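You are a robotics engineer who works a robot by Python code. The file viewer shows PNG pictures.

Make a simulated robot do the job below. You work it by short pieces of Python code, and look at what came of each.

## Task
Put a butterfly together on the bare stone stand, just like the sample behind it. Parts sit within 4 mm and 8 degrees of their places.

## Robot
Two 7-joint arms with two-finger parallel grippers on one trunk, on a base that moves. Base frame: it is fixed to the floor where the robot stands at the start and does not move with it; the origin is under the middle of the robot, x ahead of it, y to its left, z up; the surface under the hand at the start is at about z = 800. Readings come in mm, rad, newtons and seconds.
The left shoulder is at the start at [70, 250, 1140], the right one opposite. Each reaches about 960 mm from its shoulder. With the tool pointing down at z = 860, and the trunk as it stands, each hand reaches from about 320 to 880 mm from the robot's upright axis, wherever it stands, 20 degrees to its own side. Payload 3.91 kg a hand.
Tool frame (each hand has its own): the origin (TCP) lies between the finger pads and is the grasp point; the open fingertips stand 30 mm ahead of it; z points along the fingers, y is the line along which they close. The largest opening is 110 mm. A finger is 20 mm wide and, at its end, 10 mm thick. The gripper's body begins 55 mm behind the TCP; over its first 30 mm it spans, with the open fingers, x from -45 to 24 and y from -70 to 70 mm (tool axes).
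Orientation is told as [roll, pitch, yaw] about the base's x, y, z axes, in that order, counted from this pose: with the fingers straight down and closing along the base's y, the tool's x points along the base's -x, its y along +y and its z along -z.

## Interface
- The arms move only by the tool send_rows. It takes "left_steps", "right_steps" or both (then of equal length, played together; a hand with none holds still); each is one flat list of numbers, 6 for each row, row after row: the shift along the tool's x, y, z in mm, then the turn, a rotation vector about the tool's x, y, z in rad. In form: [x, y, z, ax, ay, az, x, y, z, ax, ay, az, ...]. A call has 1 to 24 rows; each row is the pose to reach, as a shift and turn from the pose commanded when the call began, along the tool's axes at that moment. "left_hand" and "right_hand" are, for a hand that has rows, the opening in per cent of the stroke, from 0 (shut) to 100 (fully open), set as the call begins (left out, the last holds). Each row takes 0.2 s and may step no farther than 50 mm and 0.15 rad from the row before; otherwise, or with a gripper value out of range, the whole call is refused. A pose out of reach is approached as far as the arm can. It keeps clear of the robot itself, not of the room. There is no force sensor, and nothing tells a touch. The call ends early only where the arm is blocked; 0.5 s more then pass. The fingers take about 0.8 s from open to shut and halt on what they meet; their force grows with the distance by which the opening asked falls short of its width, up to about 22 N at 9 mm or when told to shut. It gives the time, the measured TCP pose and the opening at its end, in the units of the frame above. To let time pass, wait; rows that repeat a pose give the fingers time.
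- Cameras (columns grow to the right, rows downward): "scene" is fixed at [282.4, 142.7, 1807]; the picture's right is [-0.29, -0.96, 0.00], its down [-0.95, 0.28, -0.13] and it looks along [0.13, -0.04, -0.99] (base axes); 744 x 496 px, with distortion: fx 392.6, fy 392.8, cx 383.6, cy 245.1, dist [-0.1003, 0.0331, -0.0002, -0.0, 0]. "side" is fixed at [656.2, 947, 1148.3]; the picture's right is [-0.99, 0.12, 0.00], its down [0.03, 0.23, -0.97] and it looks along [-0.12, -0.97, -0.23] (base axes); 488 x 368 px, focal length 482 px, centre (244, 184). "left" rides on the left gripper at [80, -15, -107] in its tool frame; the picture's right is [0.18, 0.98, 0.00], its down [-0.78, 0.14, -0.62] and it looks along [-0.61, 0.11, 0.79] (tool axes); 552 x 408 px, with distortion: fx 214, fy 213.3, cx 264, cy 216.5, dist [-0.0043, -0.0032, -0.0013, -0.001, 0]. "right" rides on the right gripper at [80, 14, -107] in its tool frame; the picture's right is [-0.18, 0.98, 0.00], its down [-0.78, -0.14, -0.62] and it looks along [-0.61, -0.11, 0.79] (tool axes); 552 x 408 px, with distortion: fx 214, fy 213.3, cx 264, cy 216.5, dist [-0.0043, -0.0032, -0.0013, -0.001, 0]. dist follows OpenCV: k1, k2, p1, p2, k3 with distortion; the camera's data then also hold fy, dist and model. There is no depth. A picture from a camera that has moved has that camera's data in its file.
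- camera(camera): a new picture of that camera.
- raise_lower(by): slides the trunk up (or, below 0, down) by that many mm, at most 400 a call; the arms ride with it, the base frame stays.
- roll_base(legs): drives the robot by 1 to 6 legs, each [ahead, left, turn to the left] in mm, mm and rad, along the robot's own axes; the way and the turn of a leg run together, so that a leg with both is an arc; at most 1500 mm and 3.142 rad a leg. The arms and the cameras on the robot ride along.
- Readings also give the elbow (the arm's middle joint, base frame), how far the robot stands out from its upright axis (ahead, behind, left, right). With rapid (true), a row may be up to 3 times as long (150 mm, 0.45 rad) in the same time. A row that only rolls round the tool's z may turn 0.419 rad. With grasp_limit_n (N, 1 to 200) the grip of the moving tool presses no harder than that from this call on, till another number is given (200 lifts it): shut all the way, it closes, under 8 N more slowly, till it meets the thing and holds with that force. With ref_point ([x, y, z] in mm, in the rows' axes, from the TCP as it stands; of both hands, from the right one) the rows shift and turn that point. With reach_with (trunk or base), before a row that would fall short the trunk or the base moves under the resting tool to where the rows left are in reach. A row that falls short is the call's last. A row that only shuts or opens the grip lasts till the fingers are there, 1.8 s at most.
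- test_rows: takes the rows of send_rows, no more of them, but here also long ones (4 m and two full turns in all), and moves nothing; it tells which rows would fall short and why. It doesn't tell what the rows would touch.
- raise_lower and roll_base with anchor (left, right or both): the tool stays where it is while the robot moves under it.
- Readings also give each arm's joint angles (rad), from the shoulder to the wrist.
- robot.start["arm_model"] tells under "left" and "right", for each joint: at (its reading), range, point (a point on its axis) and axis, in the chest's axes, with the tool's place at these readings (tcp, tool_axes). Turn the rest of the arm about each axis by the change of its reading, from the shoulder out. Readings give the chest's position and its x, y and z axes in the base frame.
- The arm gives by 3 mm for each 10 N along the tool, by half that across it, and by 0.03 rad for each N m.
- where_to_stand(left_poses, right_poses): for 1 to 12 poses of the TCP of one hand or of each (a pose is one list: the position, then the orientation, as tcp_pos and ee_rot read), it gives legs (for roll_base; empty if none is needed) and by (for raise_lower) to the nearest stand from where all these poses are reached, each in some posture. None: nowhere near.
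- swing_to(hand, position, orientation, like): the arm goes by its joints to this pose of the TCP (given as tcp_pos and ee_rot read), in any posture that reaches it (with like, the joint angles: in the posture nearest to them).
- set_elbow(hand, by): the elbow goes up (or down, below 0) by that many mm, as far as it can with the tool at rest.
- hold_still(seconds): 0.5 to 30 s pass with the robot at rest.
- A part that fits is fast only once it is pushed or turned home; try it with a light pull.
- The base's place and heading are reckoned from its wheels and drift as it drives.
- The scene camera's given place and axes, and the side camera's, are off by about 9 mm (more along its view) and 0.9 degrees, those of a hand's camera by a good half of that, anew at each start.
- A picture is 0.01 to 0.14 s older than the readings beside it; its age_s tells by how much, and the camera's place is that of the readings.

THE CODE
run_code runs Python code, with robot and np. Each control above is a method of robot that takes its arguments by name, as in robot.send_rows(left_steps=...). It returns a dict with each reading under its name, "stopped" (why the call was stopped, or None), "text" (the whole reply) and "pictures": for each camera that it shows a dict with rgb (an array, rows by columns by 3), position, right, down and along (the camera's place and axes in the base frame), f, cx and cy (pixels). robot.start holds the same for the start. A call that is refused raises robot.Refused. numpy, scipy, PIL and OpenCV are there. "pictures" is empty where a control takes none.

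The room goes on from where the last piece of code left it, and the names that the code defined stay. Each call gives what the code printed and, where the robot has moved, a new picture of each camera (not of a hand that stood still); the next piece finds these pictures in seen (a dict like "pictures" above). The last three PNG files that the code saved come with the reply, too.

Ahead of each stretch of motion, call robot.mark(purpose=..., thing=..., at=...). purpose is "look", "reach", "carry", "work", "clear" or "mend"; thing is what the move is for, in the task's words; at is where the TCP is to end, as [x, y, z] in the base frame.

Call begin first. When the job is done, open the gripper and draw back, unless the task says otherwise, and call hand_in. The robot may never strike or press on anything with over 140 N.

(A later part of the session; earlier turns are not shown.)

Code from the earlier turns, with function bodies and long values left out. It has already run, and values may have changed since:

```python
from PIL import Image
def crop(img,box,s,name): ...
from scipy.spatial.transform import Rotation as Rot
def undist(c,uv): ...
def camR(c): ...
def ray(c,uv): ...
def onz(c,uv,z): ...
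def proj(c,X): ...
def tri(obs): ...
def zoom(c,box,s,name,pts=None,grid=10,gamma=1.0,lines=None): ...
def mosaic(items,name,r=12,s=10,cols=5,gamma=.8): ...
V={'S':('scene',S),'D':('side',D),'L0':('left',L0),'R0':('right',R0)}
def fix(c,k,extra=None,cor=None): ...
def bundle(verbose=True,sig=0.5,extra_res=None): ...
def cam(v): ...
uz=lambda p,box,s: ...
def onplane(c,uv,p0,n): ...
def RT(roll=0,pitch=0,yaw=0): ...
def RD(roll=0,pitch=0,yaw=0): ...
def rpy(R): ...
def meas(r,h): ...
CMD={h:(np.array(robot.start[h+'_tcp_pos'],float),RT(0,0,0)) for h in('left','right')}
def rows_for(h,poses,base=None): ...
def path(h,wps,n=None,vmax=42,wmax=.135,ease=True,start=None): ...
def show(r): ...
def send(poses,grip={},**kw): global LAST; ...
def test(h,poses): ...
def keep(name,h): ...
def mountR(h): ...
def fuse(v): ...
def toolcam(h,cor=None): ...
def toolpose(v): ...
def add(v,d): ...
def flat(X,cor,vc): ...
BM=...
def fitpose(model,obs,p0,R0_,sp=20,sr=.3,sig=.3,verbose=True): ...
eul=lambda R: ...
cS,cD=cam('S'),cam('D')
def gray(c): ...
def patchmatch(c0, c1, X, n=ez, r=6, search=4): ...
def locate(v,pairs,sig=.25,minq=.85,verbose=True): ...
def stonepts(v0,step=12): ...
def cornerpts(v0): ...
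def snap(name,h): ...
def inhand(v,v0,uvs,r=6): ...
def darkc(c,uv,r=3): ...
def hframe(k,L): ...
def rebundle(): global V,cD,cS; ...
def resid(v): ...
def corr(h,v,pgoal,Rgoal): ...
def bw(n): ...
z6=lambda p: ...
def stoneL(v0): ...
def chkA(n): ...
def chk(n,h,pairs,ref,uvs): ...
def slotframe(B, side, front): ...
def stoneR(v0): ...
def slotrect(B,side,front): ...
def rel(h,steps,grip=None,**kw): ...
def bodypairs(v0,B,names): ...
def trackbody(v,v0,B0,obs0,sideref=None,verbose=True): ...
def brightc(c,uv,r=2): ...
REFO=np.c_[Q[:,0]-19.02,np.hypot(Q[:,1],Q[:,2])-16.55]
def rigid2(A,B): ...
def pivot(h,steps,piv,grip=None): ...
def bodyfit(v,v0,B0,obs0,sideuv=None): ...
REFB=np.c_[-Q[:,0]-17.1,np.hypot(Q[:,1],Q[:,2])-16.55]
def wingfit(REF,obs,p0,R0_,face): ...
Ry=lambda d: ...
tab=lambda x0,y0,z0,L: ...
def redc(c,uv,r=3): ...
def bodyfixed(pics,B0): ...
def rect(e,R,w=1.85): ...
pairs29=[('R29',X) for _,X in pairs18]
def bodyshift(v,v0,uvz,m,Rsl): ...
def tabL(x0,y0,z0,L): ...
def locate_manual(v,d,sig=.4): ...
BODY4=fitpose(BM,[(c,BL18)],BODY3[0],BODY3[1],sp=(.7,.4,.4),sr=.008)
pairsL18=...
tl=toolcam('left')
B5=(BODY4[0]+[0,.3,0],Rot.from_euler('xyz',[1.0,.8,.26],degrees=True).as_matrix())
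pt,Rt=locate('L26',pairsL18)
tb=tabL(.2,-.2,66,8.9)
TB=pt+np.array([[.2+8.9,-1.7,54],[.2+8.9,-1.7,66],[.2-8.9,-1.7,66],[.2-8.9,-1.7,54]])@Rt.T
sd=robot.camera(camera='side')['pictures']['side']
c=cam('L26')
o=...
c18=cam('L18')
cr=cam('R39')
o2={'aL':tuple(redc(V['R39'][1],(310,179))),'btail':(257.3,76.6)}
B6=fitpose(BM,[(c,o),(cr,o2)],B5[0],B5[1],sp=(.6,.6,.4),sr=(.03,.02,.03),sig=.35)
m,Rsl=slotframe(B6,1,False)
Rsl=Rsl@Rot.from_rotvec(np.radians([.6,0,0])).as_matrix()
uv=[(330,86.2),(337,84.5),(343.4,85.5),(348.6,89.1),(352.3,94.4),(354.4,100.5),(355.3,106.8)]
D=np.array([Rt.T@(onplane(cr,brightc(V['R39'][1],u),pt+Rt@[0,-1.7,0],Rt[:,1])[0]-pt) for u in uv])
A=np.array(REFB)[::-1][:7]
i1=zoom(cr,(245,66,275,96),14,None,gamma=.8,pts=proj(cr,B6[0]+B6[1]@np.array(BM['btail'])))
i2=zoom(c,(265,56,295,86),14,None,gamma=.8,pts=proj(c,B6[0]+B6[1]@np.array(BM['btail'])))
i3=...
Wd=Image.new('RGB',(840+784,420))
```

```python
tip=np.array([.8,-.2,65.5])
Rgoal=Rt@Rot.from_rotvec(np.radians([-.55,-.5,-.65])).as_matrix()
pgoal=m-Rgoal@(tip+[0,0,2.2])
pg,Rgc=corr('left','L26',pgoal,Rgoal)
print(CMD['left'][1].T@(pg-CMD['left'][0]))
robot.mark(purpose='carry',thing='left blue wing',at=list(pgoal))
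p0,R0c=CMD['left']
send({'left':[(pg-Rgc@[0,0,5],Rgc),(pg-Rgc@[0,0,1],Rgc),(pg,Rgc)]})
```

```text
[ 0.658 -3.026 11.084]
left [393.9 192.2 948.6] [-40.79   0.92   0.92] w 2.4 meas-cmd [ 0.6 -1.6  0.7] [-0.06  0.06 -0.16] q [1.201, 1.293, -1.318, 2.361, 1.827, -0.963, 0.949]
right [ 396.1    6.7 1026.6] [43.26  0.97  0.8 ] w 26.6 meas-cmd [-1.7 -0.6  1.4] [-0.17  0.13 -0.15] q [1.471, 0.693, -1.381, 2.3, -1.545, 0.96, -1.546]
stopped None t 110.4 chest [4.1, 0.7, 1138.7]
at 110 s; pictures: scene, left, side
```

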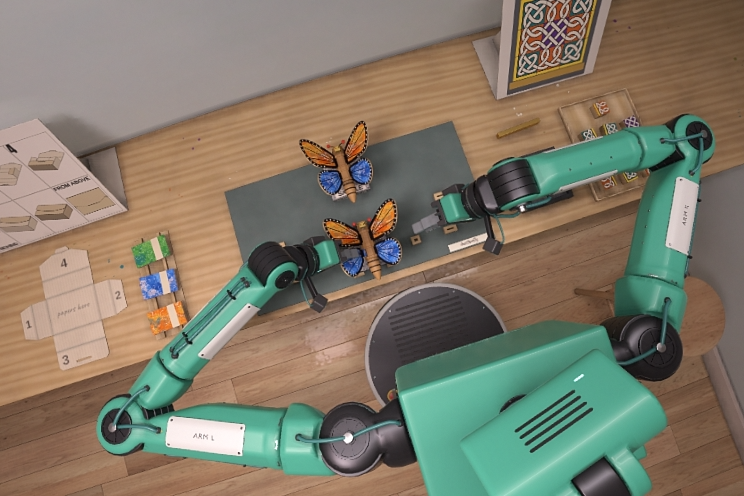

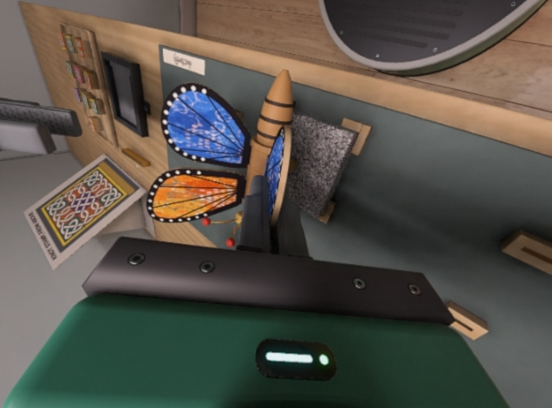

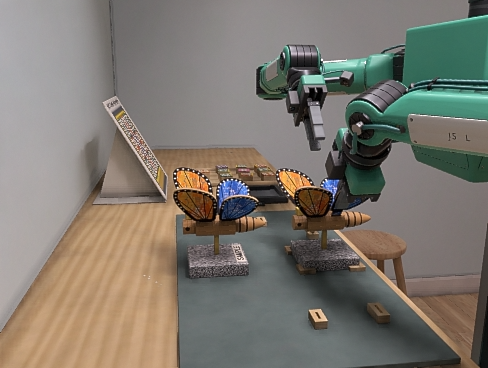

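```python
keep('L27','left');fuse('L27')
pt,Rt=locate('L27',pairsL18)
c=cam('L27')
print(pt,'true-cmd',pt-CMD['left'][0])
print('mouth in tool',Rt.T@(m-pt), np.degrees(Rot.from_matrix(Rt.T@Rsl).as_rotvec()))
uvz=[((260,129.5),12.5),((270,132.6),12.5),((258,137),15.5),((262,114.5),12),((275,118),12)]
print('bodyshift',bodyshift('L27','L26',uvz,m,Rsl))
print('in hand',inhand('L27','L26',[(281,131),(281,160),(275,191),(286,128)]))
tb=tabL(tip[0],tip[1],tip[2],8.9)
i1=zoom(c,(255,143,280,183),22,None,gamma=.8,grid=2)
i2=zoom(c,(255,143,280,183),22,None,gamma=.8,grid=2,lines=[proj(c,slotrect(B6,1,False)),proj(tl,tb)])
Wd=Image.new('RGB',(1100,880));Wd.paste(i1,(0,0));Wd.paste(i2,(550,0));Wd.save('a.png')
sd=seen['side']
TB=pt+np.array([[tip[0]+8.9,1.33,54],[tip[0]+8.9,1.33,65.5],[tip[0]-8.9,1.33,65.5],[tip[0]-8.9,1.33,54]])@Rt.T
i1=zoom(sd,(324,202,350,222),28,None,gamma=.7,grid=2)
i2=zoom(sd,(324,202,350,222),28,None,gamma=.7,grid=2,lines=[proj(cD,TB),proj(cD,slotrect(B6,1,False))])
Wd=Image.new('RGB',(1456,560));Wd.paste(i1,(0,0));Wd.paste(i2,(728,0));Wd.save('b.png')
snap('R40','right');locate('R40',pairs29)
zoom(cam('R40'),(270,112,308,150),22,'c.png',gamma=.8,grid=2,lines=[proj(cam('R40'),slotrect(B6,1,False))])
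```

```text
L27 mount [  78.789  -12.764 -108.99 ] [[0.1773, 0.9842, 0.0006], [-0.7759, 0.1401, -0.6151], [-0.6055, 0.1086, 0.7884]] 0.033
locate L27 21 of 35 rms 0.06 [ 1.224 -0.153  0.114  0.001  0.    -0.001]
[394.049 194.213 947.75 ] true-cmd [ 0.747  0.391 -0.189]
mouth in tool [ 0.958  0.524 68.22 ] [-0.415 -0.077 -0.427]
bodyshift [[-0.1, -0.0], [-3.8, -0.5], [-0.3, 0.1], [0.0, 0.1], [-4.6, -0.6]]
in hand [[0.29, 0.22], [0.0, -0.03], [-0.0, -0.02], [-0.0, 0.1]]
locate R40 17 of 44 rms 0.18 [-0.152 -0.559  0.087  0.    -0.001 -0.   ]
at 110 s; pictures: a.png, b.png, c.png
```

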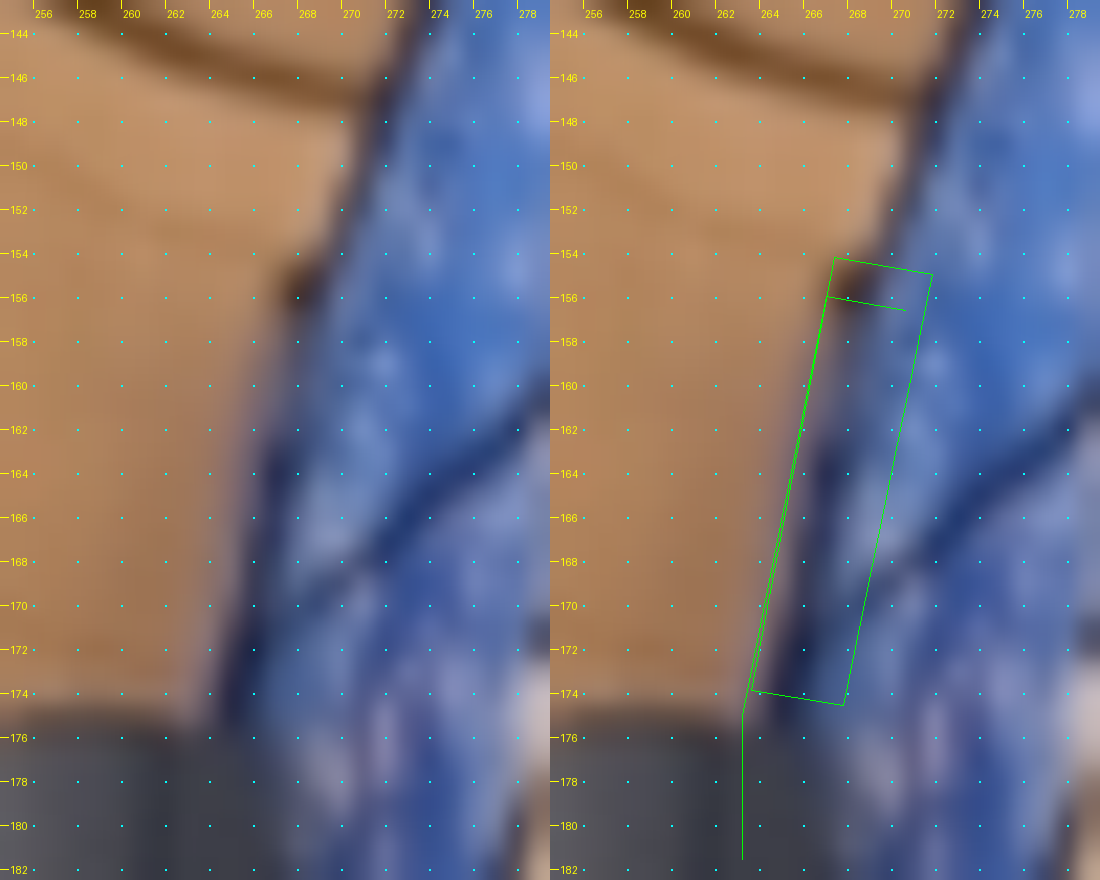

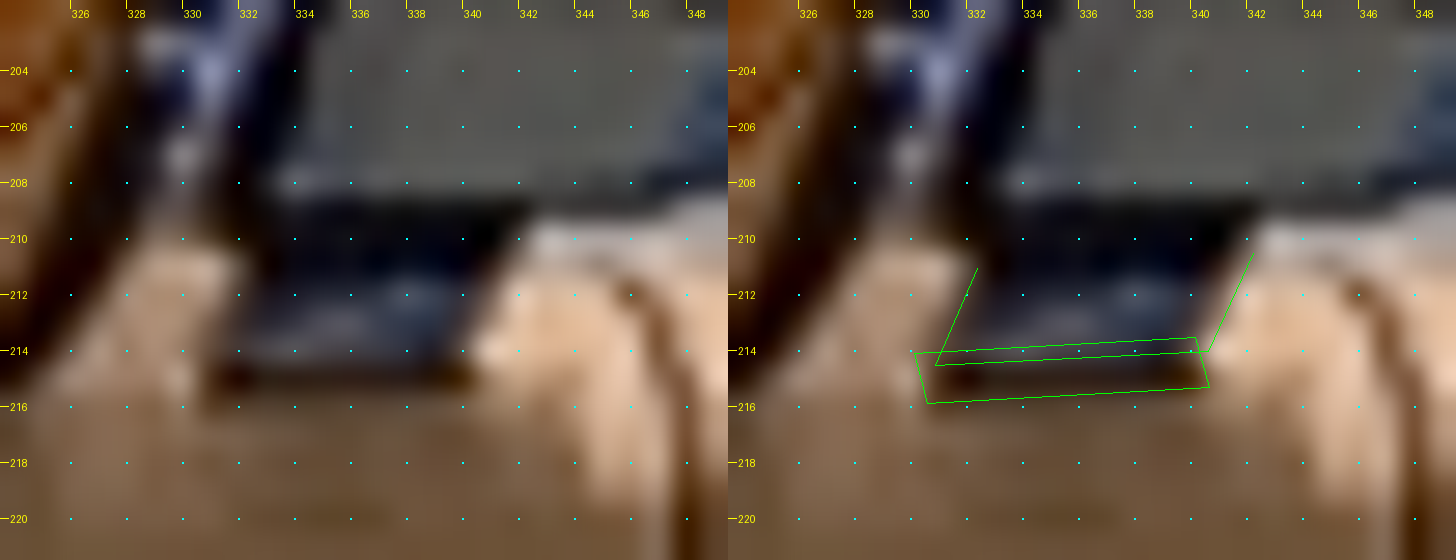

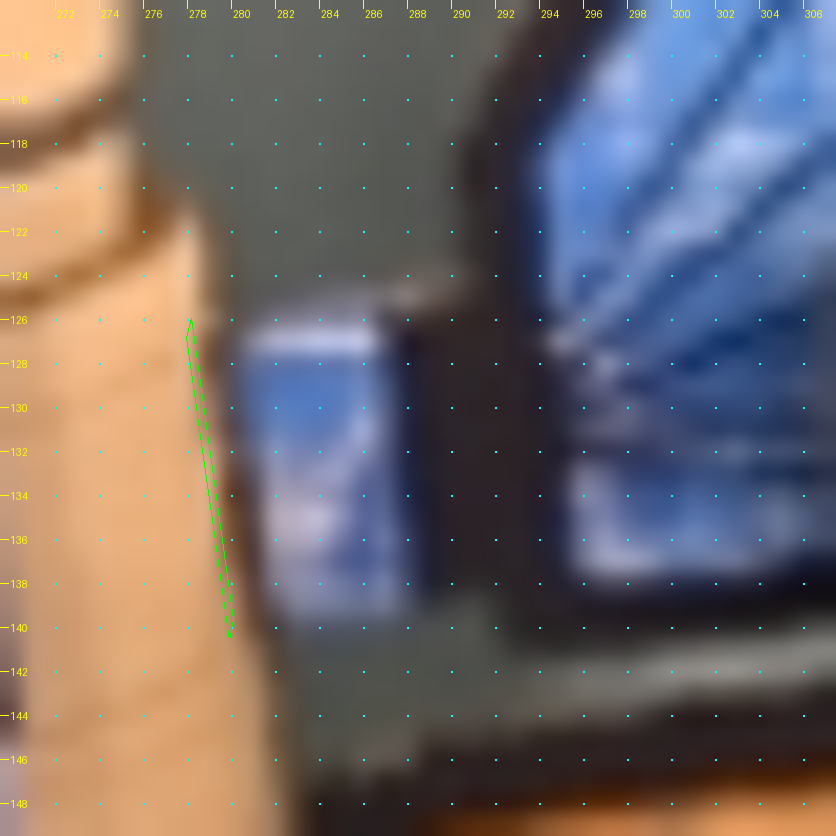

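```python
np.set_printoptions(linewidth=200)
for v_ in ['L26','L27']:
    im=V[v_][1]['rgb'].astype(int)
    for row in (155,159,162,165,171,173):
        print(v_,row,'u=260..270 R',im[row,260:271,0],'B',im[row,260:271,2])
E=proj(tl,np.array([[x,-1.73,65.5] for x in np.linspace(9.7,-8.1,7)]))
print('tab edge pred',E.round(1).tolist())
for v_ in ['L26','L27']:
    S=proj(cam(v_),np.array([m+Rsl@[x,-1.9,0] for x in np.linspace(9.25,-9.25,7)])); print(v_,'slot edge pred',S.round(1).tolist())
ims=[zoom(V[k][1],(255,143,280,183),14,None,gamma=.8,grid=2,lines=[proj(tl,tabL(1.2,-.2,68.5,10.8))]) for k in ['L18','L19','L20','L21']]
Wd=Image.new('RGB',(1400,560))
for i,im in enumerate(ims): Wd.paste(im,(350*i,0))
Wd.save('a.png')
```

```text
L26 155 u=260..270 R [181 175 152  94  44  38  73 120 134  91  69] B [ 86  86  75  36   2   1  27  64  83  73 100]
L26 159 u=260..270 R [175 156 101  49  32  56  94 103  80  66  65] B [ 84  77  41   7   3  33  78  99  97 113 139]
L26 162 u=260..270 R [168 139  79  33  43  80  94  76  56  55  73] B [ 82  66  26   0  19  70 102 102 102 122 155]
L26 165 u=260..270 R [154 106  56  34  55  90  69  31  53  93  92] B [ 75  44  12   5  38  91  92  69 104 158 169]
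L26 171 u=260..270 R [153 153 151 143 127  73  31  37  44  60  76] B [ 67  69  75  89 104  79  60  85 106 128 145]
L26 173 u=260..270 R [154 150 144 129 100  40  22  44  56  72  88] B [ 76  74  78  90  95  62  65 106 130 147 159]
L27 155 u=260..270 R [166 168 166 165 166 167 160 127  81  57  68] B [ 76  79  78  77  78  80  80  60  40  53 108]
L27 159 u=260..270 R [158 156 154 152 151 144 121  94  63  58  61] B [ 74  74  73  72  75  81  83  87  87 112 137]
L27 162 u=260..270 R [155 152 149 145 140 125  97  65  49  50  68] B [ 72  71  70  71  77  86  92  89  95 116 148]
L27 165 u=260..270 R [151 146 143 141 133 110  73  32  52  90  88] B [ 70  67  67  70  80  88  87  70 104 154 163]
L27 171 u=260..270 R [141 141 138 132 115  64  29  34  42  58  75] B [ 64  65  69  81  92  69  57  81 104 125 143]
L27 173 u=260..270 R [136 132 129 122  91  35  22  42  53  67  83] B [ 65  63  69  86  86  55  63 103 126 140 153]
tab edge pred [[267.1, 156.0], [266.4, 159.3], [265.7, 162.6], [265.1, 165.8], [264.5, 168.9], [263.8, 172.0], [263.2, 175.0]]
L26 slot edge pred [[263.7, 149.1], [263.1, 152.5], [262.6, 155.8], [262.0, 159.0], [261.5, 162.2], [260.9, 165.3], [260.4, 168.3]]
L27 slot edge pred [[267.4, 154.2], [266.8, 157.7], [266.1, 161.0], [265.5, 164.3], [264.9, 167.6], [264.3, 170.8], [263.7, 173.9]]
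at 110 s; pictures: a.png
```

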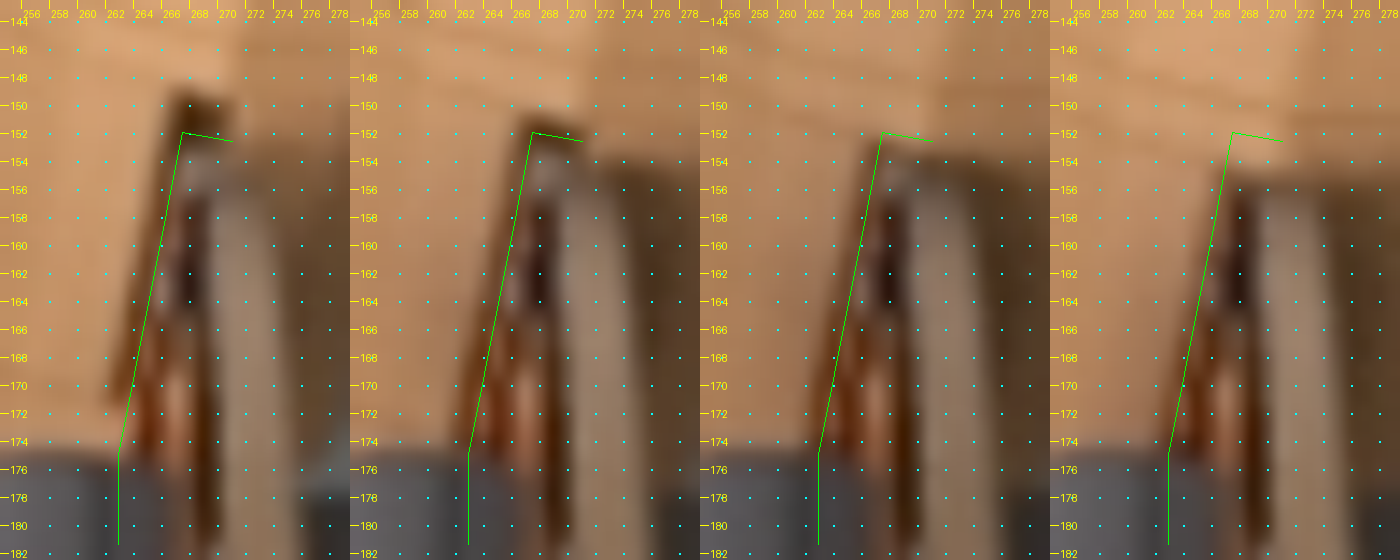

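```python
tip=np.array([.75,-.9,65.5])
rel('left',[(0.1,1.4,0.3),(0.1,1.4,1.2)])
snap('L28','left')
pt,Rt=locate('L28',pairsL18)
c=cam('L28')
print(pt,'true-cmd',pt-CMD['left'][0])
print('mouth in tool',Rt.T@(m-pt), np.degrees(Rot.from_matrix(Rt.T@Rsl).as_rotvec()))
uvz=[((260,129.5),12.5),((258,137),15.5),((262,114.5),12)]
print('bodyshift',bodyshift('L28','L26',uvz,m,Rsl))
im=V['L28'][1]['rgb'].astype(int)
for row in (155,159,162,165,171,173):
    print(row,'u=260..270 R',im[row,260:271,0],'B',im[row,260:271,2])
tb=tabL(tip[0],tip[1],tip[2],8.9)
i1=zoom(c,(255,143,280,183),22,None,gamma=.8,grid=2)
i2=zoom(c,(255,143,280,183),22,None,gamma=.8,grid=2,lines=[proj(c,slotrect(B6,1,False)),proj(tl,tb)])
Wd=Image.new('RGB',(1100,880));Wd.paste(i1,(0,0));Wd.paste(i2,(550,0));Wd.save('a.png')
sd=robot.camera(camera='side')['pictures']['side']
TB=pt+np.array([[tip[0]+8.9,tip[1]+1.53,54],[tip[0]+8.9,tip[1]+1.53,65.5],[tip[0]-8.9,tip[1]+1.53,65.5],[tip[0]-8.9,tip[1]+1.53,54]])@Rt.T
i1=zoom(sd,(324,202,350,222),28,None,gamma=.7,grid=2)
i2=zoom(sd,(324,202,350,222),28,None,gamma=.7,grid=2,lines=[proj(cD,TB),proj(cD,slotrect(B6,1,False))])
Wd=Image.new('RGB',(1456,560));Wd.paste(i1,(0,0));Wd.paste(i2,(728,0));Wd.save('b.png')
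```

```text
left [392.4 192.8 947.1] [-40.79   0.92   0.92] w 2.4 meas-cmd [-0.8 -1.3  1. ] [-0.06  0.06 -0.16] q [1.197, 1.293, -1.319, 2.361, 1.826, -0.96, 0.948]
right [ 396.1    6.7 1026.6] [43.26  0.97  0.8 ] w 26.6 meas-cmd [-1.7 -0.6  1.4] [-0.17  0.13 -0.15] q [1.471, 0.693, -1.381, 2.3, -1.545, 0.96, -1.546]
stopped None t 111.1 chest [4.1, 0.7, 1138.7]
locate L28 22 of 35 rms 0.08 [ 0.989  0.286 -0.525  0.001  0.001  0.001]
[393.596 194.178 946.625] true-cmd [0.426 0.081 0.507]
mouth in tool [ 0.637 -0.268 67.344] [-0.353  0.021 -0.476]
bodyshift [[0.1, -0.1], [-0.1, -0.0], [-0.1, -0.2]]
155 u=260..270 R [163 161 159 158 156 153 135 112 100  74  70] B [ 75  74  74  74  73  71  61  50  58  67 107]
159 u=260..270 R [156 152 152 151 146 125  93  86  64  60  61] B [ 73  72  72  73  74  70  64  84  89 113 136]
162 u=260..270 R [149 147 145 144 135 101  72  60  50  52  67] B [ 70  70  68  71  77  71  76  88  96 117 146]
165 u=260..270 R [143 142 140 135 110  77  61  30  52  89  89] B [ 66  66  66  70  67  69  85  71 104 153 164]
171 u=260..270 R [140 138 128 101  83  52  24  34  40  56  74] B [ 64  66  68  65  77  68  56  81 101 123 141]
173 u=260..270 R [132 131 115  77  71  31  20  40  52  64  81] B [ 64  68  68  59  80  58  62  99 123 136 150]
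at 111 s; pictures: scene, side, a.png, b.png
```

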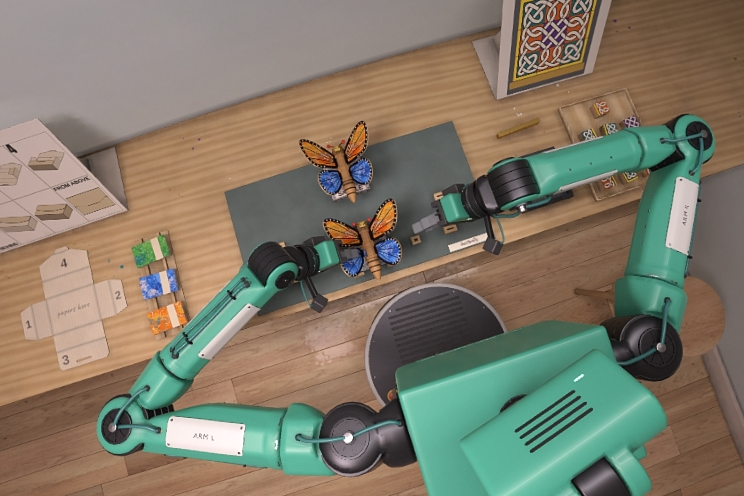

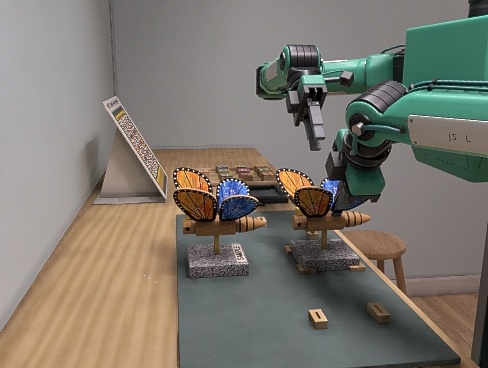

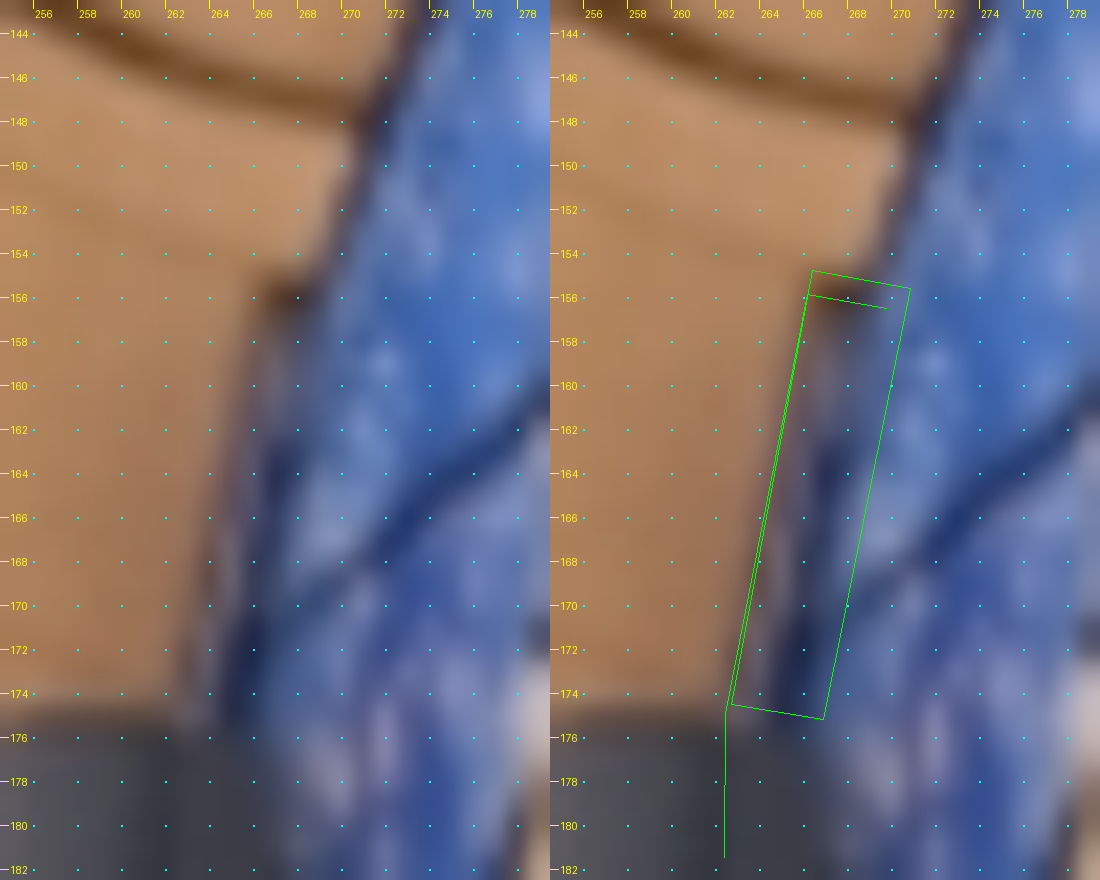

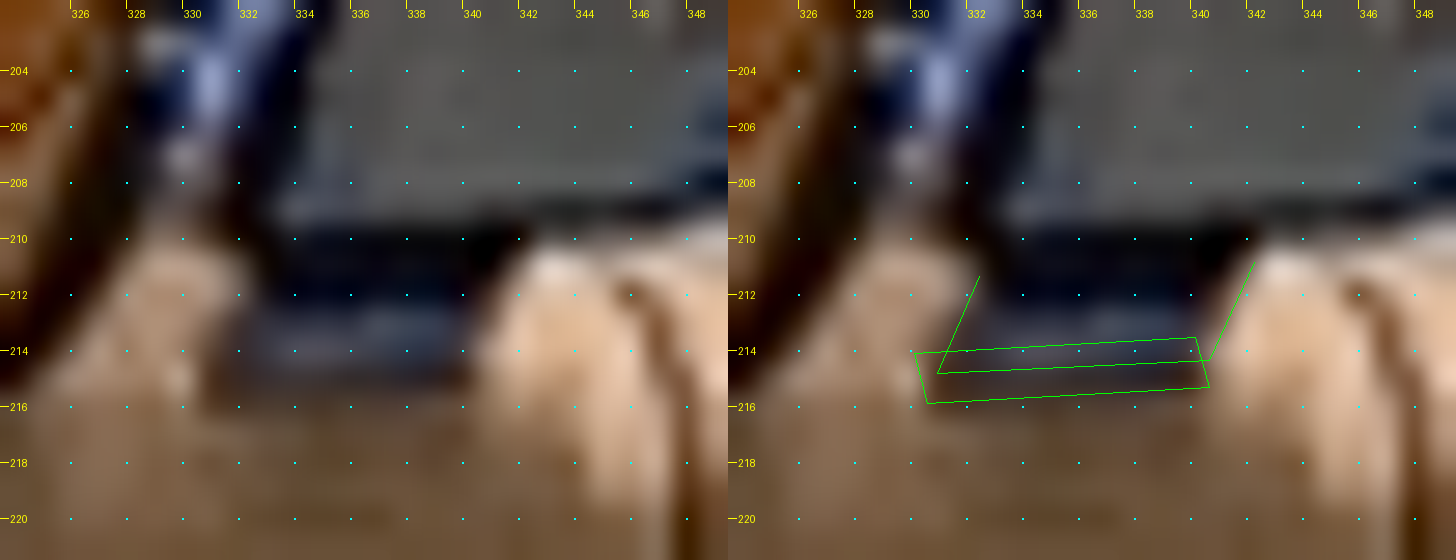

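```python
robot.mark(purpose='work',thing='left blue wing',at=list(pt+Rt@[0,0,13.5]))
rel('left',[(0,.2,1.2),(0,.2,3),(0,.2,5)])
snap('L29','left')
pt,Rt=locate('L29',pairsL18)
c=cam('L29')
print(pt,'true-cmd',Rt.T@(pt-CMD['left'][0]))
print('mouth in tool',Rt.T@(m-pt), np.degrees(Rot.from_matrix(Rt.T@Rsl).as_rotvec()))
print('bodyshift',bodyshift('L29','L26',uvz,m,Rsl))
print('in hand',inhand('L29','L28',[(281,131),(281,160),(275,191),(286,128)]))
snap('R41','right')
print('balls/tail',inhand('R41','R40',[(310,179),(257,79),(262,98),(350,170)],r=4))
tb=tabL(tip[0],tip[1],tip[2],8.9)
i1=zoom(c,(255,143,280,183),20,None,gamma=.8,grid=2)
i2=zoom(V['R41'][1],(268,110,308,150),20,None,gamma=.8,grid=2)
Wd=Image.new('RGB',(1300,800));Wd.paste(i1,(0,0));Wd.paste(i2,(500,0));Wd.save('a.png')
```

```text
left [393.5 190.3 943.3] [-40.79   1.03   0.92] w 2.4 meas-cmd [ 0.3 -0.7  1.1] [-0.06  0.18 -0.16] q [1.19, 1.285, -1.326, 2.361, 1.808, -0.953, 0.955]
right [ 396.2    6.7 1026.6] [43.26  0.97  0.8 ] w 26.6 meas-cmd [-1.6 -0.6  1.4] [-0.17  0.13 -0.15] q [1.471, 0.693, -1.381, 2.3, -1.545, 0.96, -1.546]
stopped None t 111.9 chest [4.2, 0.7, 1138.7]
locate L29 22 of 35 rms 0.09 [ 1.072 -0.269  0.283  0.     0.001 -0.003]
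[393.419 191.151 942.194] true-cmd [-0.252  0.123 -0.106]
mouth in tool [ 0.346 -0.839 62.014] [-0.39  -0.105 -0.403]
bodyshift [[-0.1, -0.1], [-0.6, -0.2], [-0.2, -0.1]]
in hand [[-0.44, 0.89], [-0.01, -0.0], [0.03, 0.0], [-0.3, 1.41]]
balls/tail [[0.13, -0.45], [-0.24, -0.11], [0.02, -0.03], [-0.09, -0.75]]
at 112 s; pictures: scene, left, side, a.png
```

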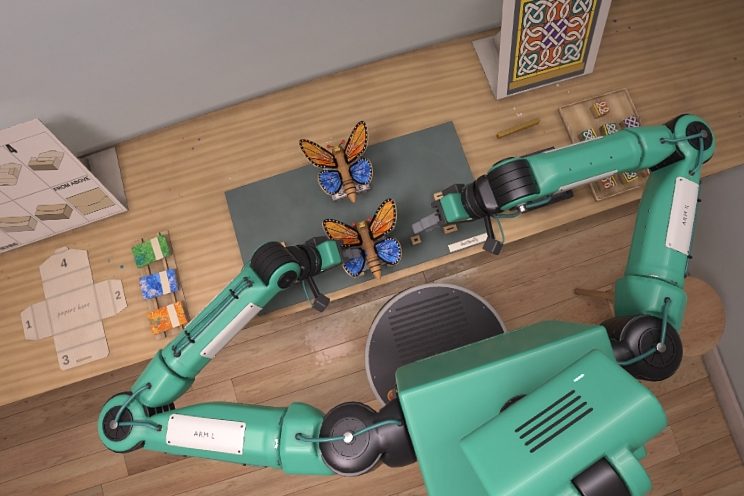

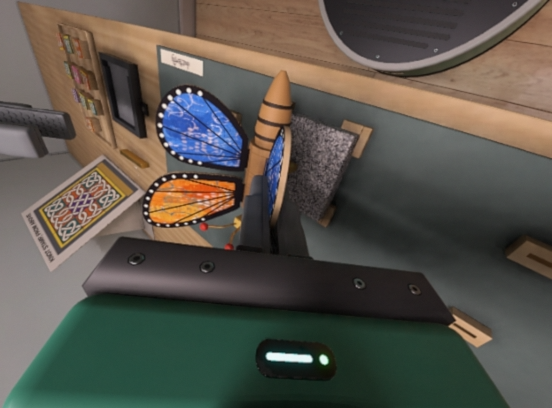

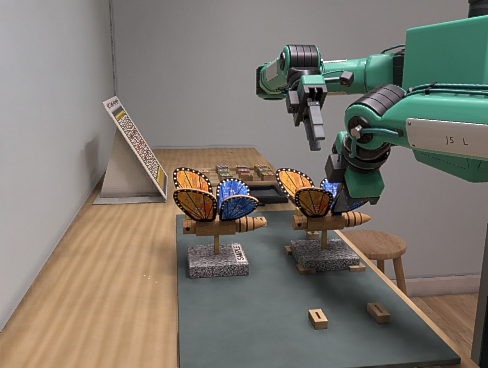

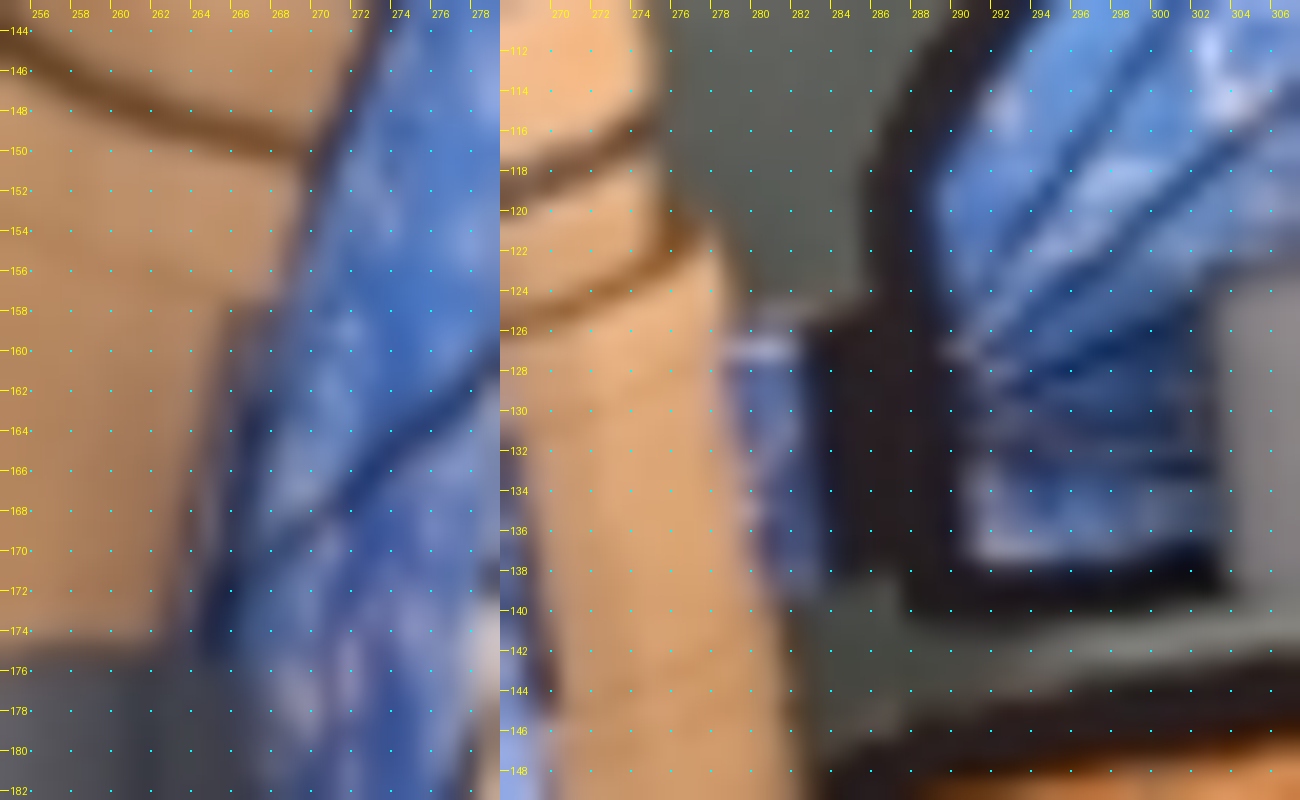

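```python
rel('left',[(0,0,3),(0,0,6),(0,0,8.5),(0,0,10.3),(0,0,11.3)])
snap('L30','left')
pt,Rt=locate('L30',pairsL18)
c=cam('L30')
print(pt,'true-cmd',Rt.T@(pt-CMD['left'][0]))
print('mouth in tool',Rt.T@(m-pt), np.degrees(Rot.from_matrix(Rt.T@Rsl).as_rotvec()))
print('bodyshift',bodyshift('L30','L26',uvz,m,Rsl))
print('in hand',inhand('L30','L29',[(283,140),(281,160),(275,191),(275,165)],r=5))
snap('R42','right');locate('R42',pairs29)
print('balls/tail',inhand('R42','R40',[(310,179),(257,79),(262,98),(350,170)],r=4))
zoom(V['R42'][1],(240,70,365,195),8,'a.png',gamma=.8)
```

```text
left [392.6 184.2 937.1] [-41.02   0.92   0.86] w 2.4 meas-cmd [-0.6  0.6  3.5] [-0.29  0.06 -0.21] q [1.178, 1.267, -1.335, 2.361, 1.78, -0.939, 0.97]
right [ 396.3    8.5 1026. ] [43.26  0.97  0.8 ] w 26.6 meas-cmd [-1.5  1.2  0.8] [-0.17  0.13 -0.15] q [1.471, 0.693, -1.381, 2.3, -1.545, 0.96, -1.548]
stopped None t 113.1 chest [3.3, 1.6, 1140.6]
locate L30 25 of 35 rms 0.11 [ 0.413  0.326  0.158 -0.    -0.001 -0.002]
[393.253 185.713 935.601] true-cmd [-0.069  0.296 -2.861]
mouth in tool [ 0.216 -0.896 53.472] [-0.551 -0.103 -0.478]
bodyshift [[0.9, -1.0], [0.0, -1.4], [1.1, -1.0]]
in hand [[0.01, -0.03], [-0.01, 0.0], [-0.0, 0.05], [-0.01, 0.0]]
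locate R42 18 of 44 rms 0.14 [-0.11  -0.292 -0.373  0.    -0.002  0.   ]
balls/tail [[0.75, -0.85], [-2.45, 1.07], [-1.9, 0.47], [1.13, -1.97]]
at 113 s; pictures: scene, left, side, a.png
```

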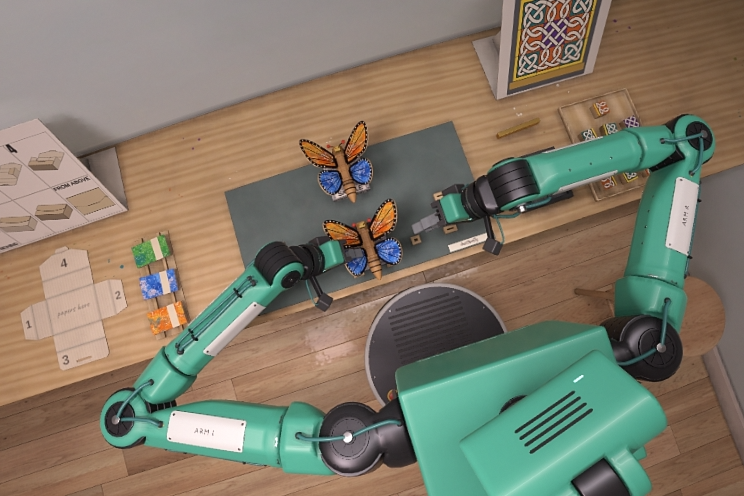

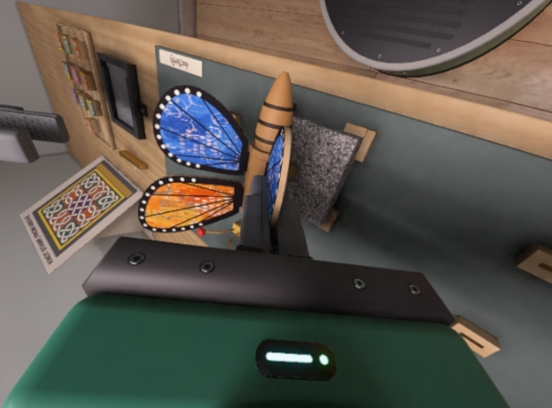

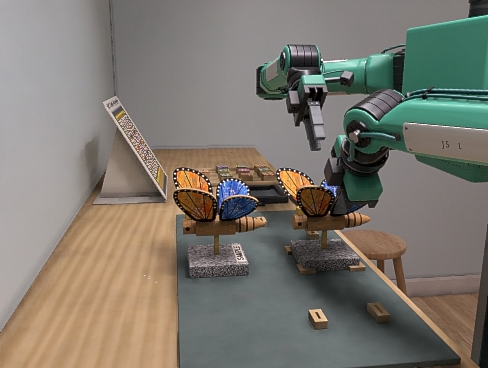

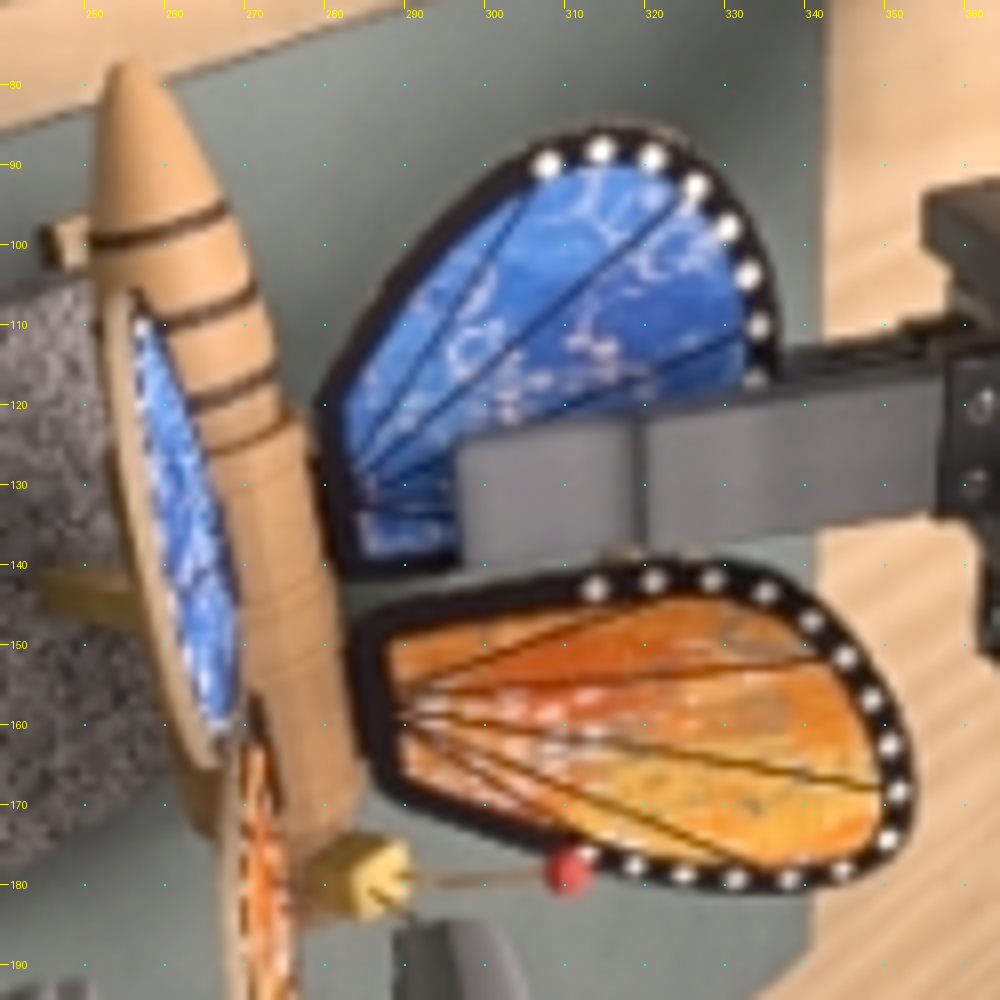

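```python
p0,R0c=CMD['left']
robot.mark(purpose='clear',thing='left blue wing',at=list(p0+R0c@[0,0,-125]))
ps=[(p0+R0c@[0,0,-3.3],R0c)]*2+[(p0+R0c@[0,0,-d],R0c) for d in (25,62,100,125)]
test('left',ps)
rel('left',[(0,0,-3.3)])
p1,R0c=CMD['left']
send({'left':[(p1,R0c)]+[(p1+R0c@[0,0,-d],R0c) for d in (22,59,97,122)]},{'left':24})
```

```text
every row is in reach
left [394.6 184.9 937.9] [-40.79   0.97   0.74] w 2.4 meas-cmd [ 1.4 -0.9  1.8] [-0.06  0.12 -0.33] q [1.178, 1.267, -1.333, 2.36, 1.784, -0.942, 0.969]
right [ 396.6    8.  1025.9] [43.2   1.09  0.69] w 26.6 meas-cmd [-1.2  0.7  0.7] [-0.22  0.25 -0.26] q [1.471, 0.693, -1.381, 2.3, -1.545, 0.96, -1.546]
stopped None t 113.8 chest [3.7, 1.2, 1140.5]
left [ 393.5  265.4 1029.5] [-40.79   0.86   0.92] w 26.3 meas-cmd [0.4 0.  0.9] [-0.06  0.01 -0.16] q [1.288, 1.475, -1.161, 2.306, 2.138, -1.166, 0.771]
right [ 396.6    8.3 1025.9] [43.2   1.09  0.69] w 26.6 meas-cmd [-1.2  1.   0.7] [-0.22  0.25 -0.26] q [1.471, 0.693, -1.381, 2.3, -1.545, 0.96, -1.548]
stopped None t 115.5 chest [3.5, 1.5, 1140.5]
at 115 s; pictures: scene, left, side
```

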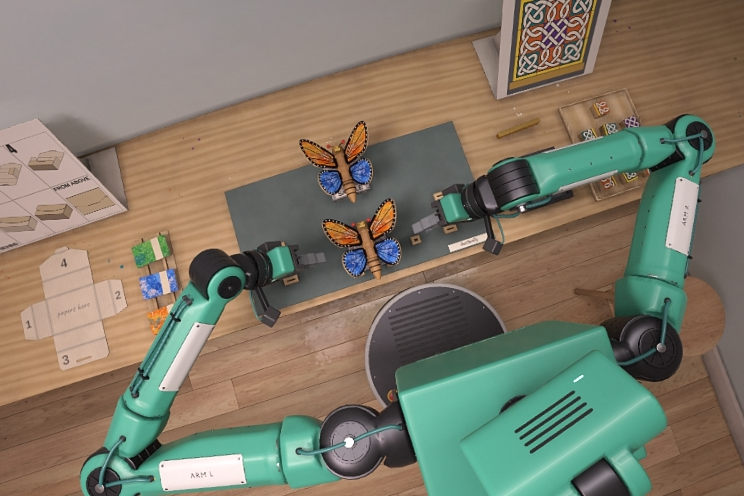

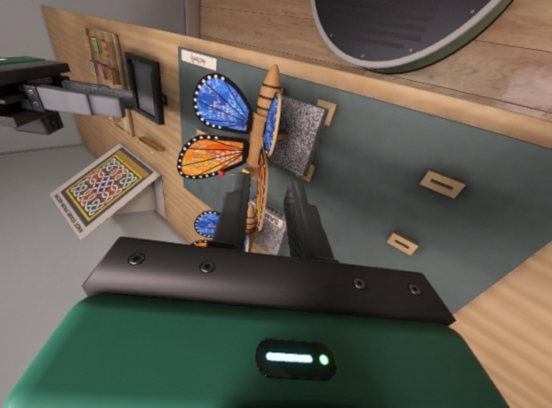

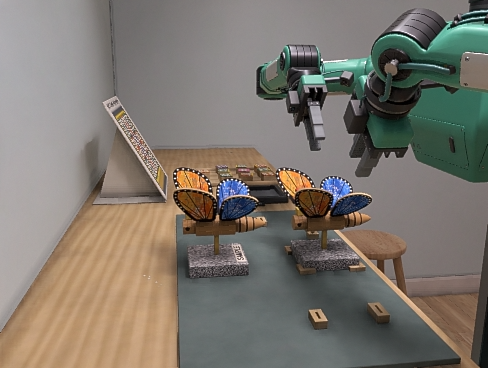

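```python
keep('L31','left');fuse('L31');locate('L31',pairsL18)
snap('R43','right');locate('R43',pairs29)
cl,cr=cam('L31'),cam('R43')
sd=robot.camera(camera='side')['pictures']['side']; sc=robot.camera(camera='scene')['pictures']['scene']
def dots(B,side,front,face):
    m_,R=slotframe(B,side,front)
    if not front: R=R@Rot.from_rotvec(np.radians([.6*side,0,0])).as_matrix()
    REF=np.array(REFO if front else REFB); sg=-1 if front else 1
    return np.array([m_+R@[sg*s,face,-h] for s,h in REF[:,:2]]),m_,R
B7=(B6[0]+[0,.4,0],Rot.from_euler('xyz',[.3,.8,1.2],degrees=True).as_matrix())
pl_=np.r_[dots(B7,1,True,-1.5)[0],dots(B7,1,False,-1.5)[0]]
pr_=np.r_[dots(B7,-1,True,1.5)[0],dots(B7,-1,False,1.5)[0]]
bp=np.array([B7[0]+B7[1]@np.array(BM[k]) for k in('aL','aR','btail')])
zoom(cr,(240,70,365,195),8,'a.png',gamma=.8,pts=proj(cr,np.r_[pl_,bp]))
zoom(cl,(170,58,300,188),8,'b.png',gamma=.8,pts=proj(cl,np.r_[pr_,bp]))
zoom(sd,(165,155,380,285),7,'c.png',gamma=.8,pts=proj(cD,np.r_[pl_,pr_,bp]))
```

```text
L31 mount [  79.207  -13.287 -107.312] [[0.1779, 0.984, 0.0], [-0.7771, 0.1405, -0.6134], [-0.6036, 0.1091, 0.7898]] 0.044
locate L31 27 of 35 rms 0.13 [ 0.992  0.098 -0.386 -0.     0.001 -0.001]
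locate R43 20 of 44 rms 0.19 [-0.875 -0.03  -0.331  0.    -0.001  0.001]
at 115 s; pictures: a.png, b.png, c.png
```

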